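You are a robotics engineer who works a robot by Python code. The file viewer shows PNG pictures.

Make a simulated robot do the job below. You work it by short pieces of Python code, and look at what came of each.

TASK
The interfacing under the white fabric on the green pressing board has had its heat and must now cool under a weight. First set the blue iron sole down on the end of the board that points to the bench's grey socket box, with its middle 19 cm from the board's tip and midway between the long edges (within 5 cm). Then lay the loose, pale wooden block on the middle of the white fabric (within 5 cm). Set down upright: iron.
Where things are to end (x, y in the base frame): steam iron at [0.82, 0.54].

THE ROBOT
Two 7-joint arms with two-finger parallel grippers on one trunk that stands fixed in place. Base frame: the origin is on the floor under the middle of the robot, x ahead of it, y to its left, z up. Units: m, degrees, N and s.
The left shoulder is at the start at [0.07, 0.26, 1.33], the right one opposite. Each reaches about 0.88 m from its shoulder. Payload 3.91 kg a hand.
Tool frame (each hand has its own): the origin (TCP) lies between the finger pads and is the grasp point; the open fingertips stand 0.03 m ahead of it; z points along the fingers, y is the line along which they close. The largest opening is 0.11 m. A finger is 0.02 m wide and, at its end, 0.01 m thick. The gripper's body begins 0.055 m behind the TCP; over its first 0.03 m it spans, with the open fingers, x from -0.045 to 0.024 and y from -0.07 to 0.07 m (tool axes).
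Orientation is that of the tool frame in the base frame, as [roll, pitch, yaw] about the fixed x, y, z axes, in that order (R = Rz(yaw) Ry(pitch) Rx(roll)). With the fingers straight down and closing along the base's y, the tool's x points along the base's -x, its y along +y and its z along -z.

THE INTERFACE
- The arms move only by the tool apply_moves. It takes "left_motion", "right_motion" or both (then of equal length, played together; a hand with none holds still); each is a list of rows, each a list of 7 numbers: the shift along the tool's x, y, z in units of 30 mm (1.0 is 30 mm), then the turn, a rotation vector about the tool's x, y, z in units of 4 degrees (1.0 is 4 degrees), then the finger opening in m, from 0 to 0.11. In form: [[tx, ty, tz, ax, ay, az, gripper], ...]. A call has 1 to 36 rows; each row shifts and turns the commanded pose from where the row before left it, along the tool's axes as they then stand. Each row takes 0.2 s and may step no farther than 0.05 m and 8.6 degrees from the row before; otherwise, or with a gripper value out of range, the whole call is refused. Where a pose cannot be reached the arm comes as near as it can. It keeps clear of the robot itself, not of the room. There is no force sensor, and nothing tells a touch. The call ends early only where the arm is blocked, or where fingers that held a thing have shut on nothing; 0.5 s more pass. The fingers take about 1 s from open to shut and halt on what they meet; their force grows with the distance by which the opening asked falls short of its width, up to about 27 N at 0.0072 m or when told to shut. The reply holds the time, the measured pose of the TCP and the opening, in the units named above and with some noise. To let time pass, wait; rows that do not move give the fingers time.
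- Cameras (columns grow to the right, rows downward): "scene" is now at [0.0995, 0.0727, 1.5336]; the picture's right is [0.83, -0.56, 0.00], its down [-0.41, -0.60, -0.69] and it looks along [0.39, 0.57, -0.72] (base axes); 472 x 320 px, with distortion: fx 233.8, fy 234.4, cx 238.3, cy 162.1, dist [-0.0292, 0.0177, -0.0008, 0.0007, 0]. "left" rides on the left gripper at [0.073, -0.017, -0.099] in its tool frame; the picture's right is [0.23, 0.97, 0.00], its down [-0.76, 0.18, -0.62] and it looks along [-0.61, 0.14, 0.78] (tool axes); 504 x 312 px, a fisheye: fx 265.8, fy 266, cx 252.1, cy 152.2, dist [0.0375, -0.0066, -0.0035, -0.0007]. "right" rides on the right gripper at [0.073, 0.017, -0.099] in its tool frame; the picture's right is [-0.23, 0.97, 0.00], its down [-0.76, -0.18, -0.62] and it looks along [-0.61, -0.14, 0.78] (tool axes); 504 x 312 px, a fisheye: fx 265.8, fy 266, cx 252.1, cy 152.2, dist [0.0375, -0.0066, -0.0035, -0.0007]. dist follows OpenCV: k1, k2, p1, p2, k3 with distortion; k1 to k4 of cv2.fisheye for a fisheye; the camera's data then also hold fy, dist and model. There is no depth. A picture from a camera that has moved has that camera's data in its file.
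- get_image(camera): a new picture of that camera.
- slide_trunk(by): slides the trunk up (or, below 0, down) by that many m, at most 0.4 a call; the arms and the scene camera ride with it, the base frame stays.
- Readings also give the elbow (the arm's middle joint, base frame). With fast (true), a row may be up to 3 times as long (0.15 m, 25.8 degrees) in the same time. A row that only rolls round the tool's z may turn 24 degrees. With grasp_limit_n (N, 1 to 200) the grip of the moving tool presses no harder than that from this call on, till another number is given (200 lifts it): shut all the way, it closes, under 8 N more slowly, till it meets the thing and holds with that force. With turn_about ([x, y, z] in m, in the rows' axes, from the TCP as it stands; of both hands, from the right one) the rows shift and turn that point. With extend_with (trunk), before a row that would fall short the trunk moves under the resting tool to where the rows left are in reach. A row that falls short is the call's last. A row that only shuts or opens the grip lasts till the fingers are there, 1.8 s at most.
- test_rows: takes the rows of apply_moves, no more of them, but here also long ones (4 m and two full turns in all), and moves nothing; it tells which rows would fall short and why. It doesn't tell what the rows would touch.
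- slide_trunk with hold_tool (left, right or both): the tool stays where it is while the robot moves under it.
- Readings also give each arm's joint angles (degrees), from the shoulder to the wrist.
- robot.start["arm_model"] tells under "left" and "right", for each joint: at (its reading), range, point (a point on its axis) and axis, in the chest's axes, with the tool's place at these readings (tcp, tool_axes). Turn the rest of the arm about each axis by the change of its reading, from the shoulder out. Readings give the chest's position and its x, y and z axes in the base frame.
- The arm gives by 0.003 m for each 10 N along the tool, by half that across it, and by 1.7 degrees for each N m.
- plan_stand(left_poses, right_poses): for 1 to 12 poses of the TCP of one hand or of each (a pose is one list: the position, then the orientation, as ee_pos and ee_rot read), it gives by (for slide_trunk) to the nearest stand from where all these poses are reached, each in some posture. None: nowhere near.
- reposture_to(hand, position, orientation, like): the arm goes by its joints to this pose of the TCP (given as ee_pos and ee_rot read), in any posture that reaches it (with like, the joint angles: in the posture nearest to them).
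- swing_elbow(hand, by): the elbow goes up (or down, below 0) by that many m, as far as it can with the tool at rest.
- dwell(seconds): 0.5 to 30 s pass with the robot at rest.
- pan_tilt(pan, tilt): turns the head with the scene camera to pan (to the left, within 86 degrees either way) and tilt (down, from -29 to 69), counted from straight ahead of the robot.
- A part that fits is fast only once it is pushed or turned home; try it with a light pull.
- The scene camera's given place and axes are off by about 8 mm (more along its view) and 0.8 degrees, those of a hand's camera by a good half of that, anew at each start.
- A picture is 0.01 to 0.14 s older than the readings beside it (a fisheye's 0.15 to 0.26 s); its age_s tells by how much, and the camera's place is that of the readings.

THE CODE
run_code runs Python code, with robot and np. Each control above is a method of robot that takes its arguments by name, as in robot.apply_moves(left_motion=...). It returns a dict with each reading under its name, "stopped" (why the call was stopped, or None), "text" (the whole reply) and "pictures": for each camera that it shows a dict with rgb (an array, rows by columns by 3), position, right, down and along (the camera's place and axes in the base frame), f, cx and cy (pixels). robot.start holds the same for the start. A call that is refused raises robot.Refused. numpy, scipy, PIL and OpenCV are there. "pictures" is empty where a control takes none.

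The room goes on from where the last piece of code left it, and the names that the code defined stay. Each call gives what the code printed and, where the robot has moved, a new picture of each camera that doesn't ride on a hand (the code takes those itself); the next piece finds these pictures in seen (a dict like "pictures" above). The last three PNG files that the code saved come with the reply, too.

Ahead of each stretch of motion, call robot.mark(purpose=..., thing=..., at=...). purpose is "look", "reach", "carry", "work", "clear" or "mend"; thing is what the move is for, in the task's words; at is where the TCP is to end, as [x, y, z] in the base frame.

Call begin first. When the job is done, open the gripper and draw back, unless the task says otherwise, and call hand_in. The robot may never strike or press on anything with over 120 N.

Request:
begin()

```text
The code runs in /workdir/runs/start0.
time: 0.0
left_ee_pos: [0.4392, 0.4565, 1.2846]
left_ee_rot: [-179.9, -0.1, 180.0]
left_finger_gap: 0.1101
left_joint angles: [-20.9, 135.8, 23.1, 107.9, -69.6, 37.9, 133.0]
left_elbow: [0.1968, 0.5153, 1.5793]
right_ee_pos: [0.4479, 0.087, 1.2917]
right_ee_rot: [-180.0, 0.1, -180.0]
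right_finger_gap: 0.11
right_joint angles: [142.7, -15.1, -120.9, 85.9, -43.6, 53.2, -160.4]
right_elbow: [0.3019, -0.1371, 1.6042]
trunk travel left (down, up): [-0.84, 0.1]
chest position: [0.0006, 0.0001, 1.3292]
chest axes: [[1.0, 0.0004, -0.0001], [-0.0004, 1.0, -0.0003], [0.0001, 0.0003, 1.0]]
head pan, tilt: [55.7, 46.3]
at 0 s; pictures: scene
```

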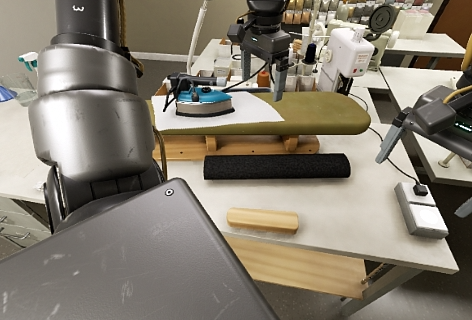

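```python
from PIL import Image
import cv2, pickle
print(robot.start.keys())
print(robot.start['arm_model'])
def save(p,name,s=2.5):
    im=Image.fromarray(np.asarray(p['rgb']).astype(np.uint8))
    im=im.resize((int(im.width*s),int(im.height*s)),Image.LANCZOS); im.save(name)
P={}
for c in ['scene','left','right']:
    r=robot.get_image(camera=c)
    p=r['pictures'][c]; P[c+'0']=p
    print(c,{k:v for k,v in p.items() if k!='rgb'})
    save(p,c+'0.png',3)
```

```text
dict_keys(['stopped', 'text', 'time', 'left_ee_pos', 'left_ee_rot', 'left_finger_gap', 'left_joint angles', 'left_elbow', 'right_ee_pos', 'right_ee_rot', 'right_finger_gap', 'right_joint angles', 'right_elbow', 'trunk travel left (down, up)', 'chest position', 'chest axes', 'head pan, tilt', 'pictures', 'arm_model'])
{'left': {'at': [-20.94, 135.8, 23.14, 107.9, -69.58, 37.93, 133.01], 'range': [[-66.0, 170.0], [-23.0, 147.0], [-147.0, 147.0], [2.0, 144.0], [-84.0, 84.0], [-115.0, 115.0], [-172.0, 172.0]], 'point': [[0.0698, 0.1874, 0.0001], [0.0698, 0.2598, 0.0001], [0.0989, 0.3389, 0.0762], [0.1964, 0.5148, 0.2513], [0.4061, 0.4208, 0.2066], [0.4386, 0.4556, 0.1454], [0.4386, 0.4557, 0.0904]], 'axis': [[0.0, -1.0, -0.0003], [0.934, 0.0001, -0.3573], [-0.2562, -0.6969, -0.6698], [0.1379, 0.6595, -0.739], [-0.5378, -0.5766, -0.615], [-0.7313, 0.682, 0.0001], [-0.0002, -0.0003, 1.0]], 'slides': [False, False, False, False, False, False, False], 'tcp': [0.4387, 0.4557, -0.0446], 'tool_axes': [[-1.0, -0.0002, -0.0002], [-0.0002, 1.0, 0.0003], [0.0002, 0.0003, -1.0]]}, 'right': {'at': [142.69, -15.14, -120.9, 85.92, -43.64, 53.2, -160.37], 'range': [[-66.0, 170.0], [-23.0, 147.0], [-147.0, 147.0], [2.0, 144.0], [-84.0, 84.0], [-115.0, 115.0], [-172.0, 172.0]], 'point': [[0.0698, -0.1881, 0.0], [0.0698, -0.2605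, 0.0], [0.1362, -0.2309, 0.0872], [0.2996, -0.1361, 0.2754], [0.3899, 0.0662, 0.1997], [0.4484, 0.0871, 0.1532], [0.4484, 0.0871, 0.0982]], 'axis': [[0.0, -1.0, -0.0003], [0.7954, 0.0002, -0.6061], [0.585, 0.2609, 0.7679], [-0.7638, 0.4957, 0.4135], [0.5642, 0.2013, 0.8007], [-0.3363, 0.9418, 0.0001], [0.0, 0.0002, -1.0]], 'slides': [False, False, False, False, False, False, False], 'tcp': [0.4484, 0.0871, -0.0368], 'tool_axes': [[-1.0, -0.0004, 0.0], [-0.0004, 1.0, 0.0002], [0.0, 0.0002, -1.0]]}}
scene {'position': array([0.0995, 0.0727, 1.5336]), 'right': array([ 0.8261, -0.5635,  0.    ]), 'down': array([-0.4076, -0.5975, -0.6905]), 'along': array([ 0.3891,  0.5705, -0.7233]), 'f': 233.8, 'cx': 238.3, 'cy': 162.1, 'fy': 234.4, 'dist': array([-0.0292,  0.0177, -0.0008,  0.0007,  0.    ]), 'model': 'radial', 'age_s': 0.073}
left {'position': array([0.3665, 0.4405, 1.3836]), 'right': array([-2.283e-01,  9.736e-01, -8.000e-04]), 'down': array([0.7617, 0.1791, 0.6228]), 'along': array([ 0.6064,  0.1416, -0.7824]), 'f': 265.8, 'cx': 252.1, 'cy': 152.2, 'fy': 266.0, 'dist': array([ 0.0375, -0.0066, -0.0035, -0.0007]), 'model': 'fisheye', 'age_s': 0.23}
right {'position': array([0.3762, 0.105 , 1.3903]), 'right': array([ 0.2259,  0.9741, -0.0012]), 'down': array([ 0.7622, -0.176 ,  0.6229]), 'along': array([ 0.6067, -0.1416, -0.7823]), 'f': 265.8, 'cx': 252.1, 'cy': 152.2, 'fy': 266.0, 'dist': array([ 0.0375, -0.0066, -0.0035, -0.0007]), 'model': 'fisheye', 'age_s': 0.179}
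at 0 s; pictures: scene0.png, left0.png, right0.png
```

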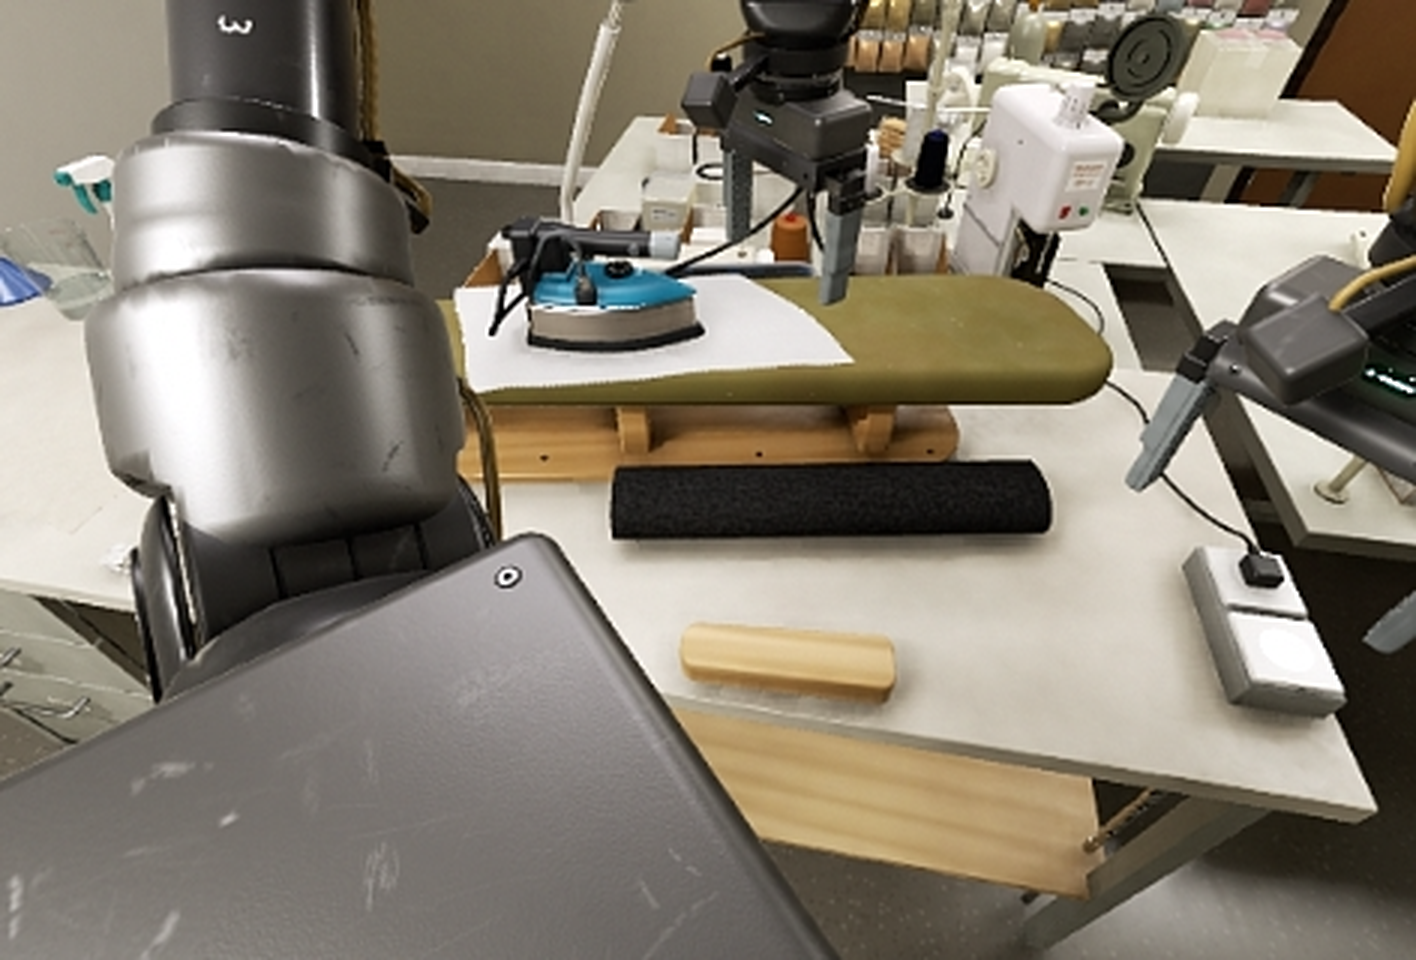

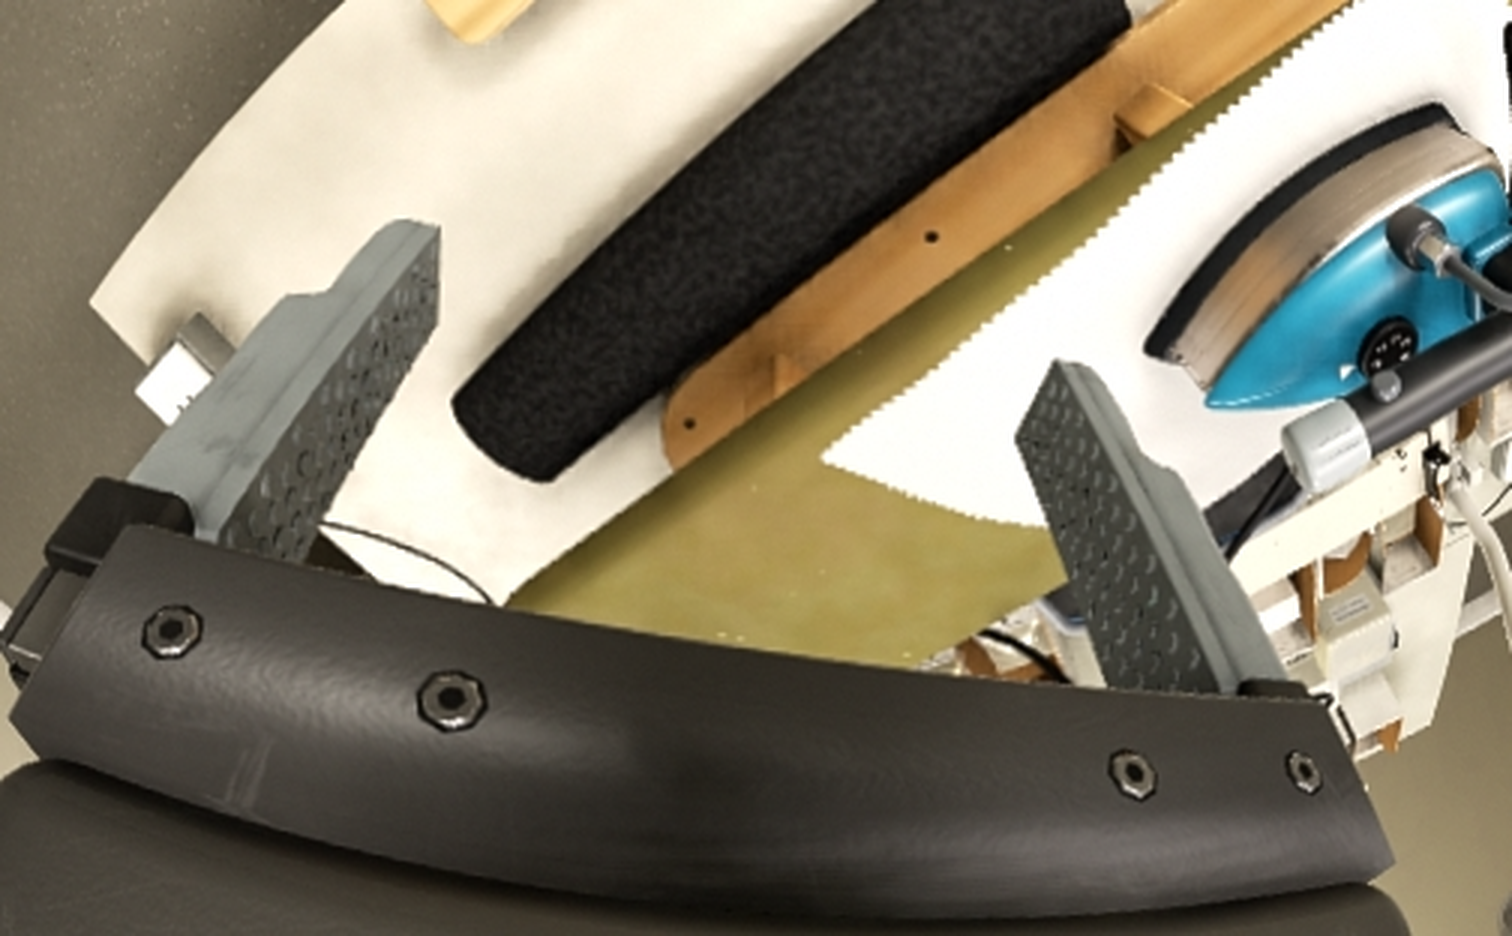

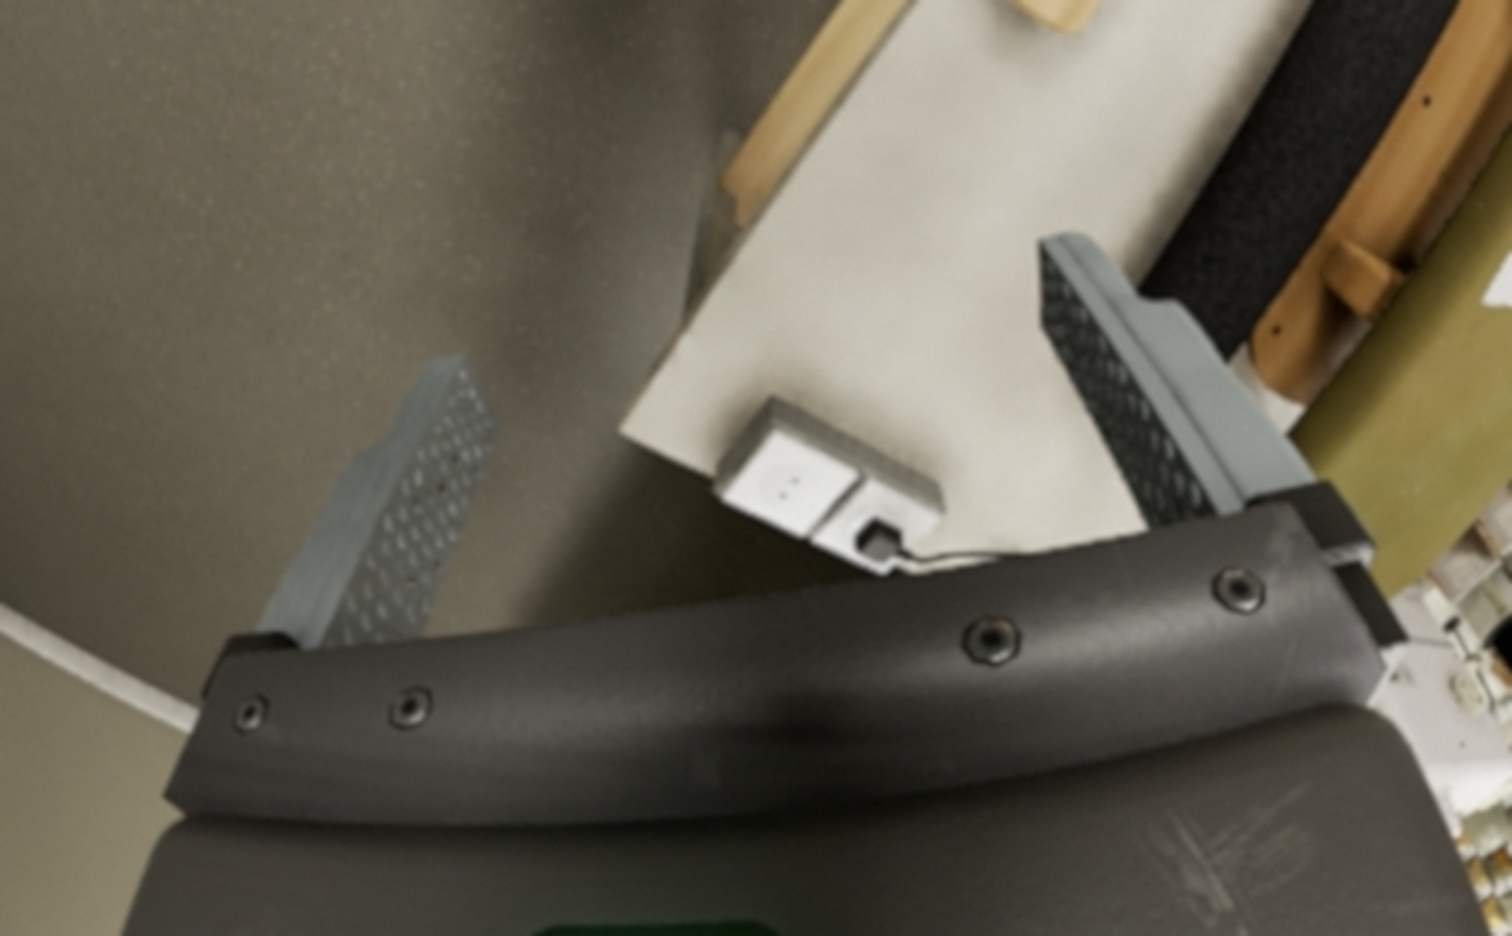

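```python
from scipy.spatial.transform import Rotation as Rot
def ray(p,u,v,s=3):
    # u,v in a picture scaled by s
    u=(u+0.5)/s-0.5; v=(v+0.5)/s-0.5
    K=np.array([[p['f'],0,p['cx']],[0,p['fy'],p['cy']],[0,0,1]],float)
    pt=np.array([[[u,v]]],float)
    if p['model']=='fisheye': n=cv2.fisheye.undistortPoints(pt,K,np.array(p['dist'],float)).ravel()
    else: n=cv2.undistortPoints(pt,K,np.array(p['dist'],float)).ravel()
    d=n[0]*np.array(p['right'])+n[1]*np.array(p['down'])+np.array(p['along'])
    return np.array(p['position'],float),d/np.linalg.norm(d)
def proj(p,X,s=3):
    X=np.atleast_2d(np.array(X,float))-p['position']
    C=np.stack([X@p['right'],X@p['down'],X@p['along']],1)
    K=np.array([[p['f'],0,p['cx']],[0,p['fy'],p['cy']],[0,0,1]],float)
    if p['model']=='fisheye':
        r=np.hypot(C[:,0],C[:,1]); th=np.arctan2(r,C[:,2]); k=p['dist']
        td=th*(1+k[0]*th**2+k[1]*th**4+k[2]*th**6+k[3]*th**8)
        uv=np.stack([p['f']*td*C[:,0]/np.maximum(r,1e-9)+p['cx'],p['fy']*td*C[:,1]/np.maximum(r,1e-9)+p['cy']],1)
    else:
        uv=cv2.projectPoints(C.reshape(-1,1,3),np.zeros(3),np.zeros(3),K,np.array(p['dist'],float))[0].reshape(-1,2)
    return (uv+0.5)*s-0.5
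def tri(*obs):
    A=np.zeros((3,3));b=np.zeros(3);rs=[]
    for p,u,v in obs:
        o,d=ray(p,u,v);M=np.eye(3)-np.outer(d,d);A+=M;b+=M@o;rs.append((o,M))
    X=np.linalg.solve(A,b)
    return X.round(4),[round(float(np.linalg.norm(M@(X-o))),4) for o,M in rs]
def onz(p,u,v,z,s=3):
    o,d=ray(p,u,v,s);return (o+d*(z-o[2])/d[2]).round(4)
S,L,R_=P['scene0'],P['left0'],P['right0']
print('screw1',tri((S,759,454),(L,931,237),(R_,1427,101)))
print('screw2',tri((S,928,452),(L,689,424),(R_,1276,331)))
print('fabric corner',tri((S,853,362),(L,822,459),(R_,1482,303)))
print('iron tip',tri((S,703,331),(L,1146,351)))
print('bench corner',tri((S,1376,808),(L,90,300),(R_,620,431)))
print('dial',tri((S,619,268),(L,1390,350)))
print('blue tip',tri((S,696,292),(L,1206,404)))
print('cap',tri((S,665,243),(L,1325,445)))
def crop(p,box,name,k=10):
    im=Image.fromarray(np.asarray(p['rgb']).astype(np.uint8)).crop(box)
    im.resize((im.width*k,im.height*k),Image.BICUBIC).save(name)
crop(S,(140,55,290,140),'a.png',9)
crop(L,(364,10,504,200),'b.png',6)
```

```text
screw1 (array([0.5501, 0.6138, 0.8602]), [0.0087, 0.0041, 0.0058])
screw2 (array([0.7423, 0.4762, 0.8689]), [0.0127, 0.0041, 0.0089])
fabric corner (array([0.6389, 0.548 , 1.0202]), [0.0112, 0.005, 0.0067])
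iron tip (array([0.5138, 0.6987, 1.0309]), [0.0058, 0.0058])
bench corner (array([ 0.7242, -0.0846,  0.8735]), [0.0048, 0.0017, 0.0063])
dial (array([0.4478, 0.794 , 1.0941]), [0.0015, 0.0015])
blue tip (array([0.5137, 0.7152, 1.0775]), [0.0046, 0.0046])
cap (array([0.4905, 0.7466, 1.1336]), [0.0039, 0.0039])
at 0 s; pictures: a.png, b.png
```

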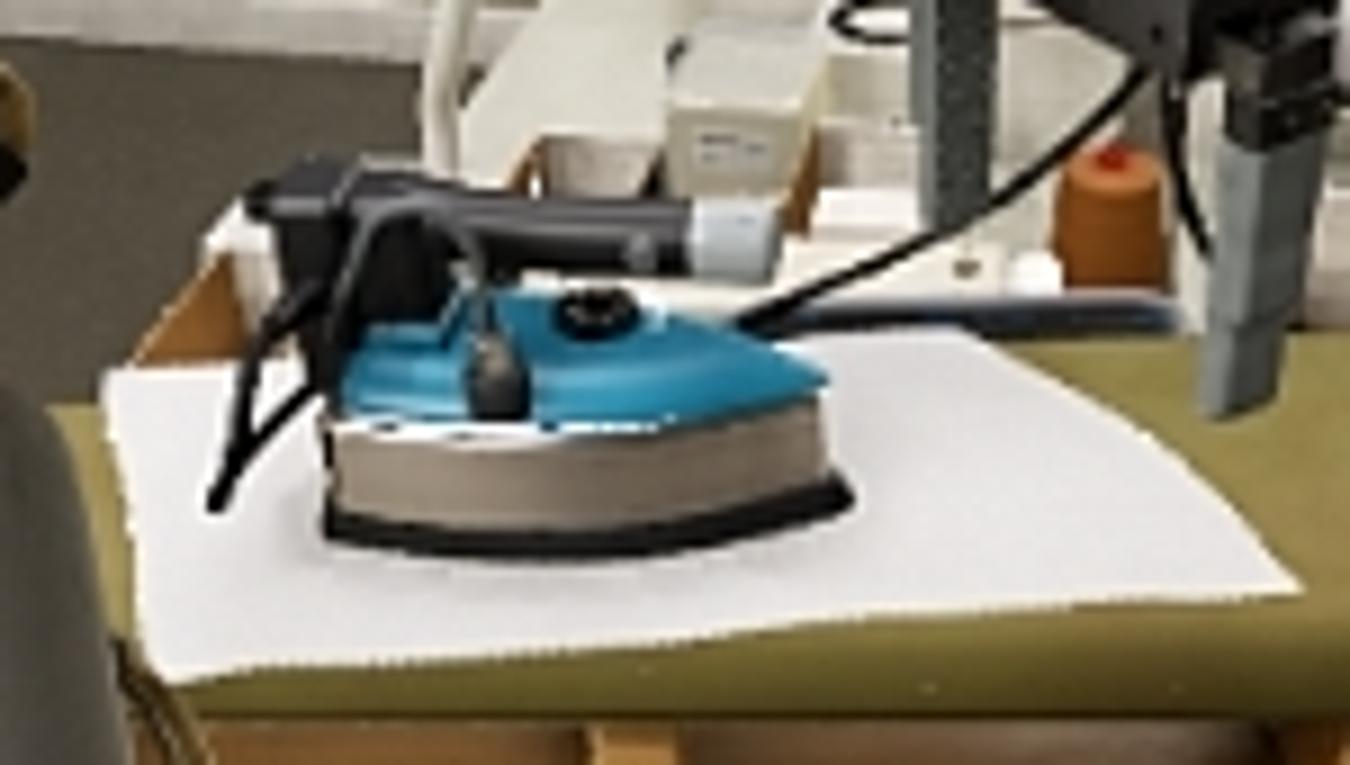

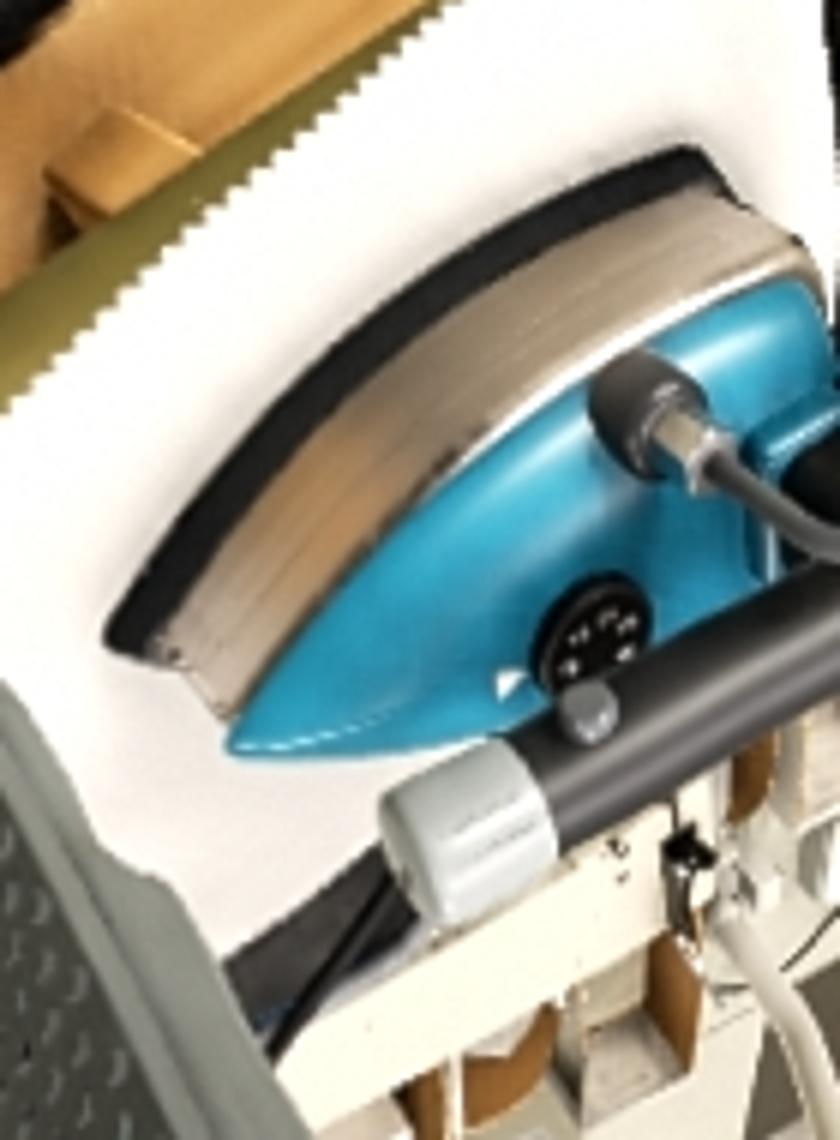

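```python
def avg(c,n=6):
    ps=[robot.get_image(camera=c)['pictures'][c] for _ in range(n)]
    p=dict(ps[-1]); p['rgb']=np.mean([q['rgb'] for q in ps],0)
    for k in ['position','right','down','along']: p[k]=np.mean([q[k] for q in ps],0)
    return p
S,L,R_=avg('scene'),avg('left'),avg('right')
def ortho(p,z,xr,yr,name,res=0.001,pts=[]):
    xs=np.arange(xr[0],xr[1],res); ys=np.arange(yr[1],yr[0],-res)
    X,Y=np.meshgrid(xs,ys)
    uv=proj(p,np.stack([X.ravel(),Y.ravel(),np.full(X.size,z)],1),s=1).astype(np.float32)
    im=cv2.remap(np.asarray(p['rgb']).astype(np.uint8),uv[:,0].reshape(X.shape),uv[:,1].reshape(X.shape),cv2.INTER_CUBIC)
    im=np.ascontiguousarray(im)
    for x in np.arange(np.ceil(xr[0]*10)/10,xr[1],0.1):
        c=int((x-xr[0])/res); cv2.line(im,(c,0),(c,im.shape[0]),(255,0,0),1); cv2.putText(im,f'{x:.1f}',(c+2,14),0,0.5,(255,0,0),1)
    for y in np.arange(np.ceil(yr[0]*10)/10,yr[1],0.1):
        c=int((yr[1]-y)/res); cv2.line(im,(0,c),(im.shape[1],c),(255,0,0),1); cv2.putText(im,f'{y:.1f}',(2,c-2),0,0.5,(255,0,0),1)
    for q in pts: cv2.circle(im,(int((q[0]-xr[0])/res),int((yr[1]-q[1])/res)),5,(255,0,255),2)
    Image.fromarray(im).save(name)
ortho(S,1.025,(0.1,1.15),(0.2,1.15),'a.png',pts=[(0.82,0.54)])
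ortho(L,1.025,(0.1,1.15),(0.2,1.15),'b.png',pts=[(0.82,0.54)])
crop(S,(140,0,400,150),'c.png',6)
```

```text
at 0 s; pictures: a.png, b.png, c.png
```

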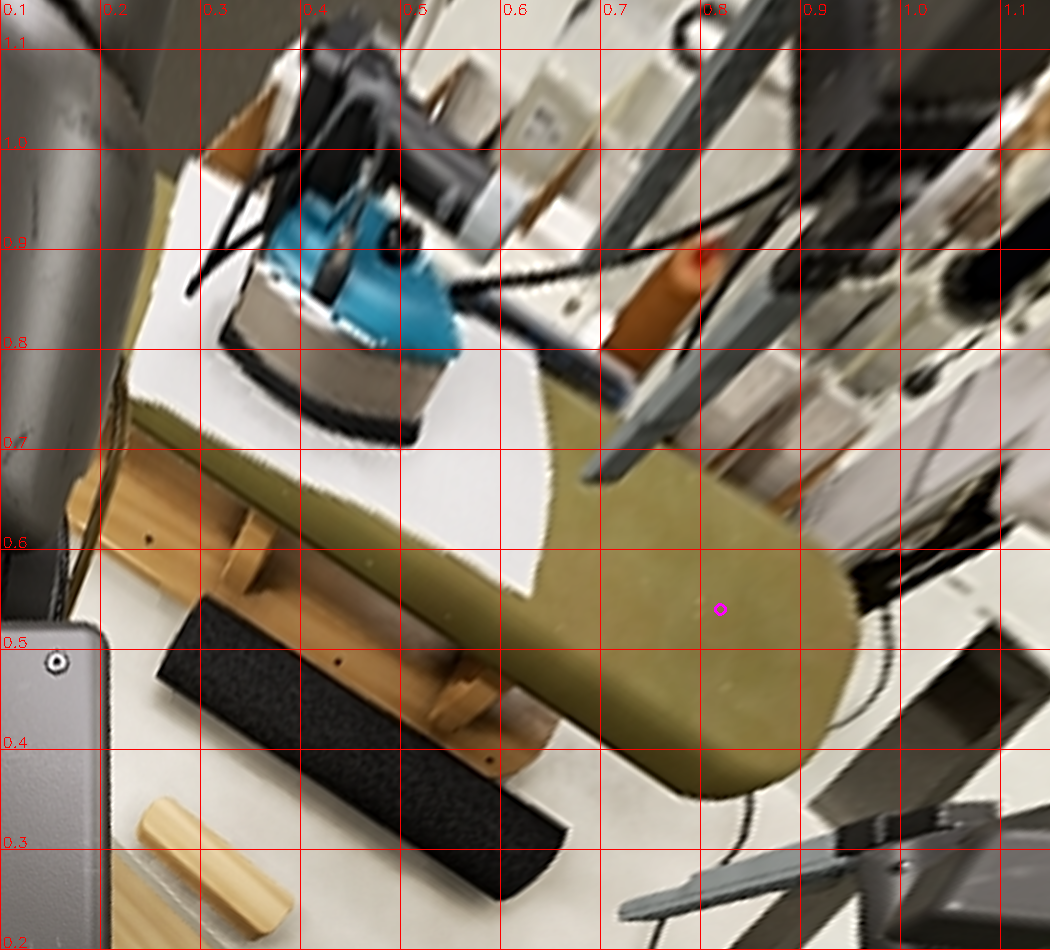

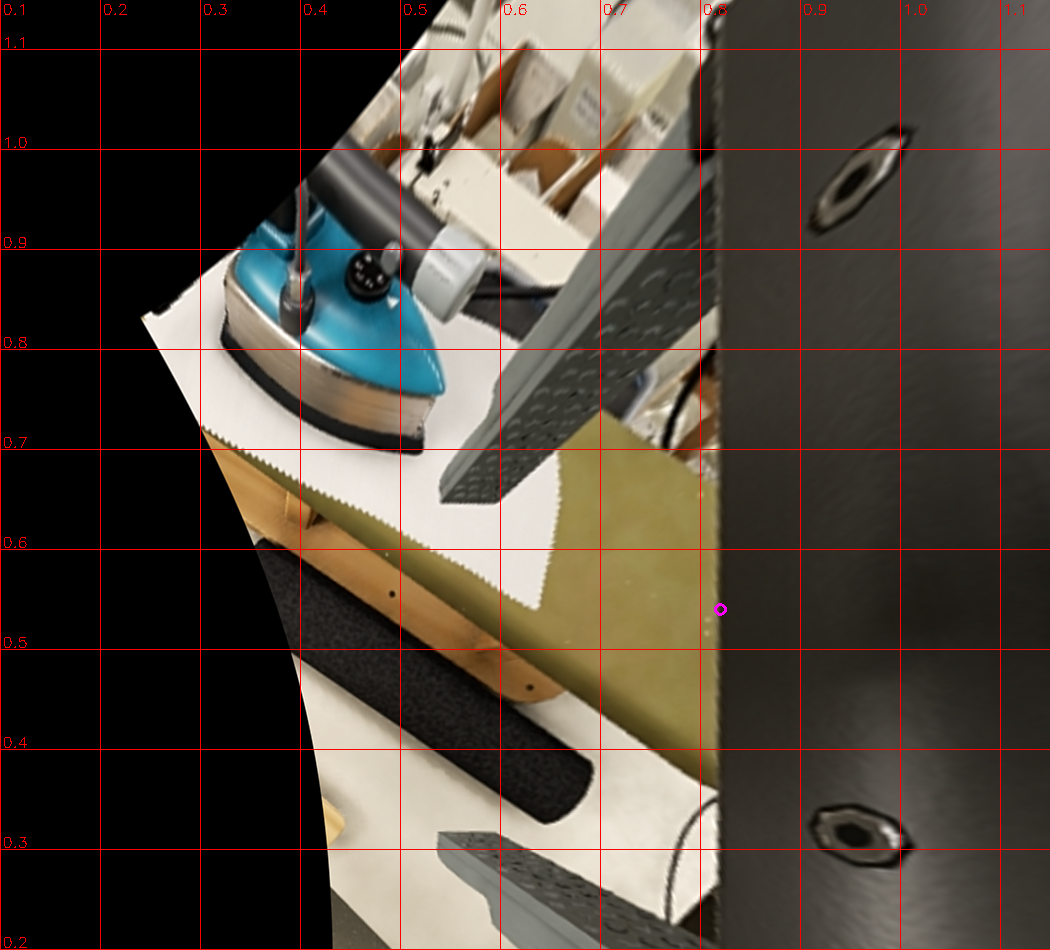

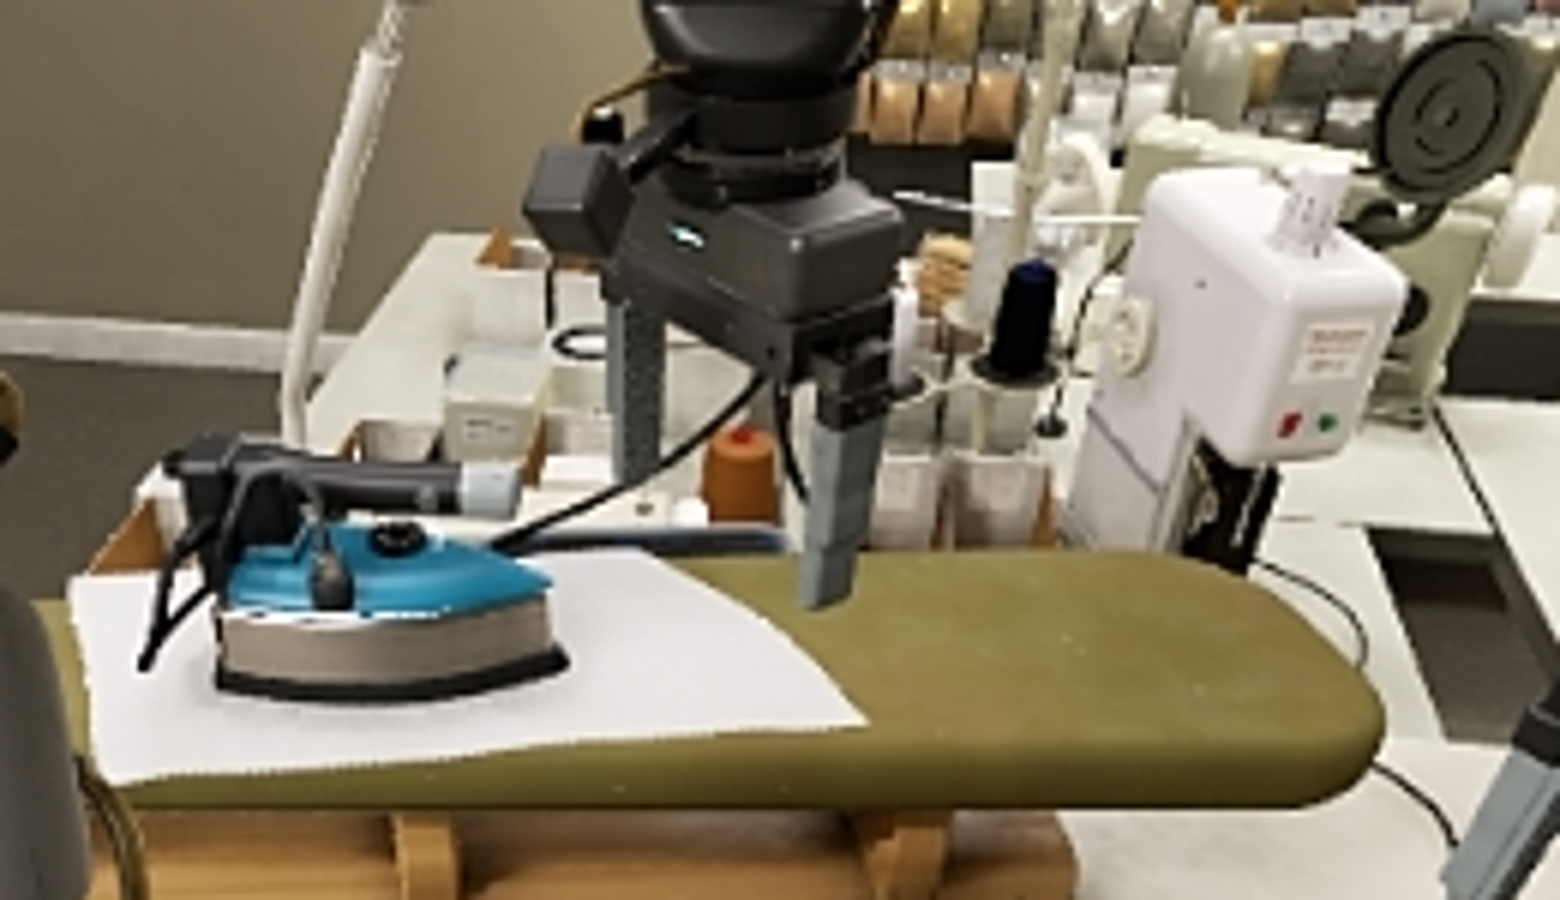

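```python
def gcrop(p,box,name,k=10,step=10,pts=None):
    im=Image.fromarray(np.clip(np.asarray(p['rgb']),0,255).astype(np.uint8)).crop(box)
    im=np.array(im.resize((im.width*k,im.height*k),Image.BICUBIC))
    im=np.ascontiguousarray((255*(im/255.)**0.75).astype(np.uint8))
    for u in range((box[0]//step+1)*step,box[2],step):
        c=int((u-box[0]+0.5)*k); cv2.putText(im,str(u),(c-12,12),0,0.4,(255,0,0),1)
        for v in range((box[1]//step+1)*step,box[3],step):
            r=int((v-box[1]+0.5)*k); cv2.drawMarker(im,(c,r),(255,0,0),cv2.MARKER_CROSS,5,1)
    for v in range((box[1]//step+1)*step,box[3],step):
        r=int((v-box[1]+0.5)*k); cv2.putText(im,str(v),(0,r+4),0,0.4,(255,0,0),1)
    if pts is not None:
        for q in proj(p,pts,1):
            cv2.circle(im,(int((q[0]-box[0]+0.5)*k),int((q[1]-box[1]+0.5)*k)),2,(0,255,0),-1)
    Image.fromarray(im).save(name)
gcrop(S,(150,60,250,130),'a.png',14)
gcrop(L,(374,0,504,180),'b.png',7)
st=robot.start
def Rm(e): return Rot.from_euler('xyz',e,degrees=True).as_matrix()
fp=[]
for h in ['left','right']:
    for sy in (-1,1):
        for x in (-0.01,0.01):
            for y in (0.055,0.065):
                fp.append(np.array(st[h+'_ee_pos'])+Rm(st[h+'_ee_rot'])@[x,sy*y,0.03])
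gcrop(S,(220,40,472,290),'c.png',5,20,pts=fp)
```

```text
at 0 s; pictures: a.png, b.png, c.png
```

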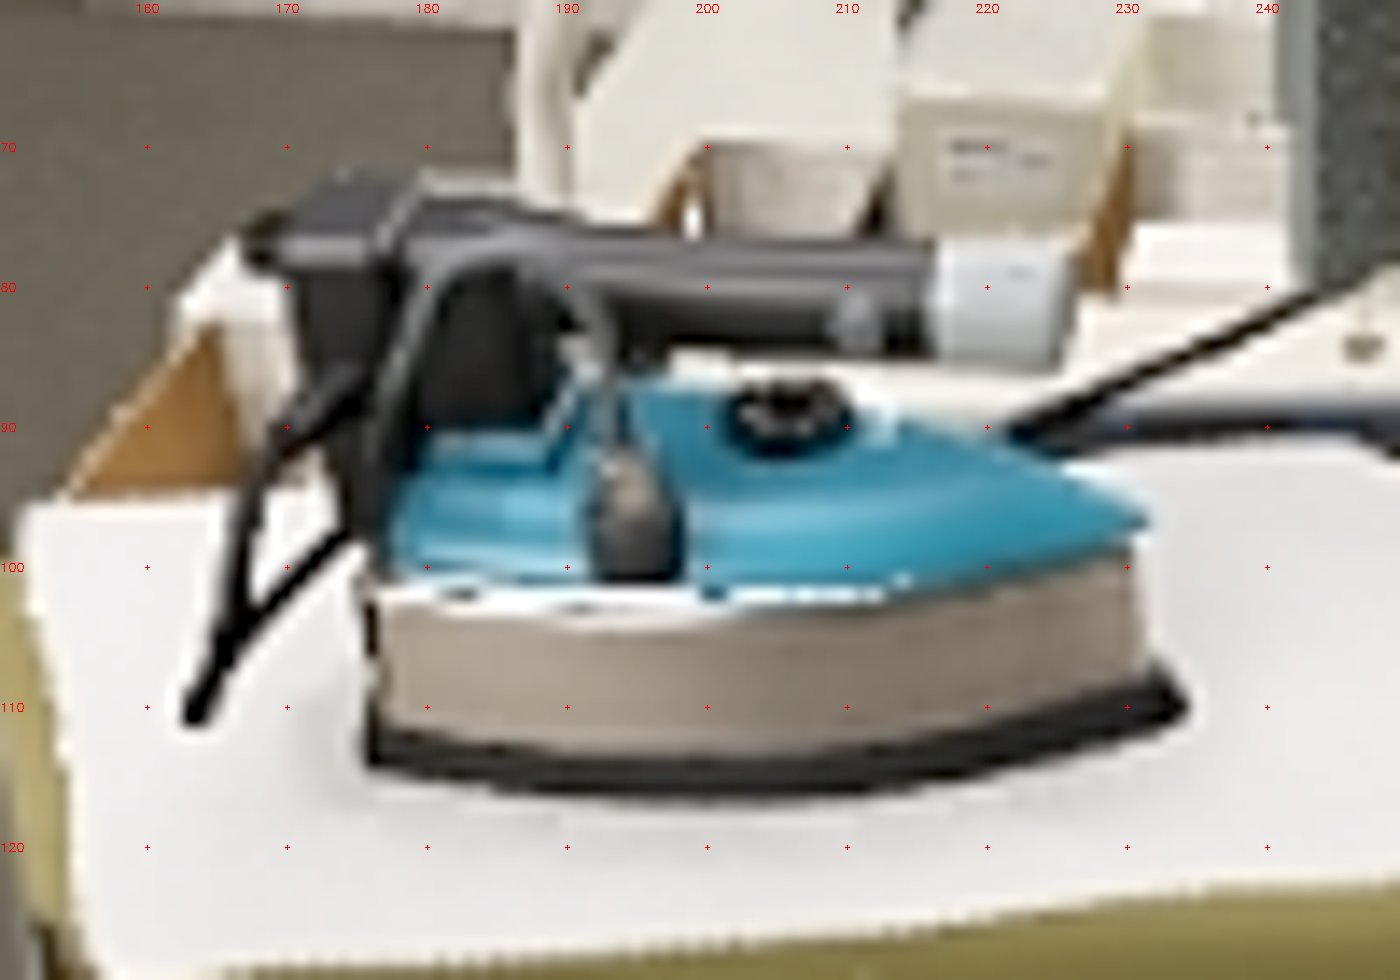

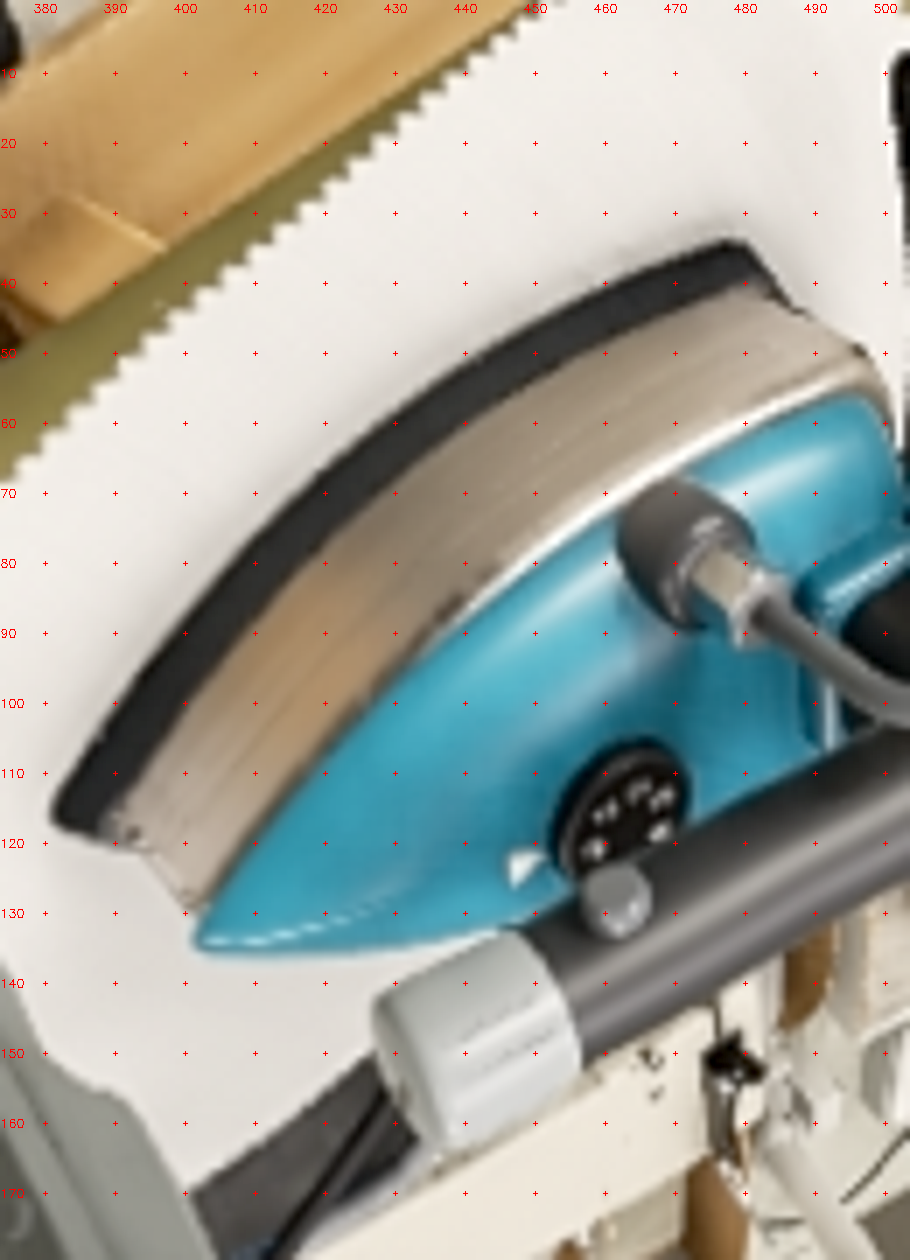

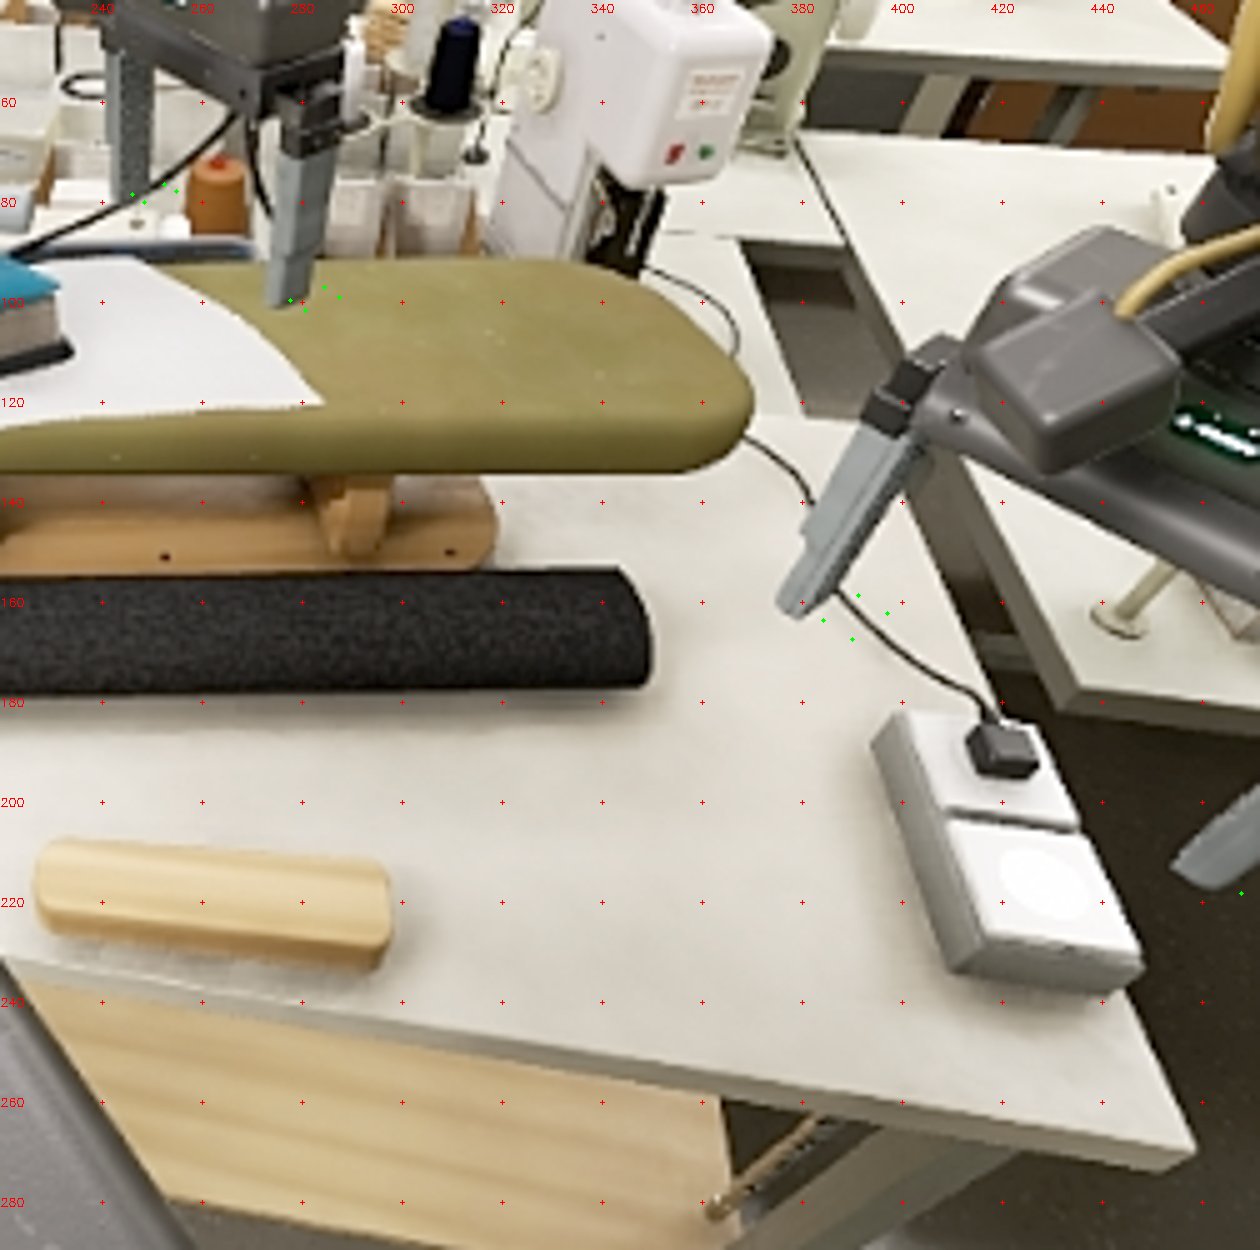

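```python
gcrop(L,(300,100,504,260),'a.png',7,pts=fp[:8])
gcrop(L,(20,0,290,210),'b.png',5,pts=fp[:8])
gcrop(R_,(130,0,504,210),'c.png',4,20,pts=fp[8:])
```

```text
at 0 s; pictures: a.png, b.png, c.png
```

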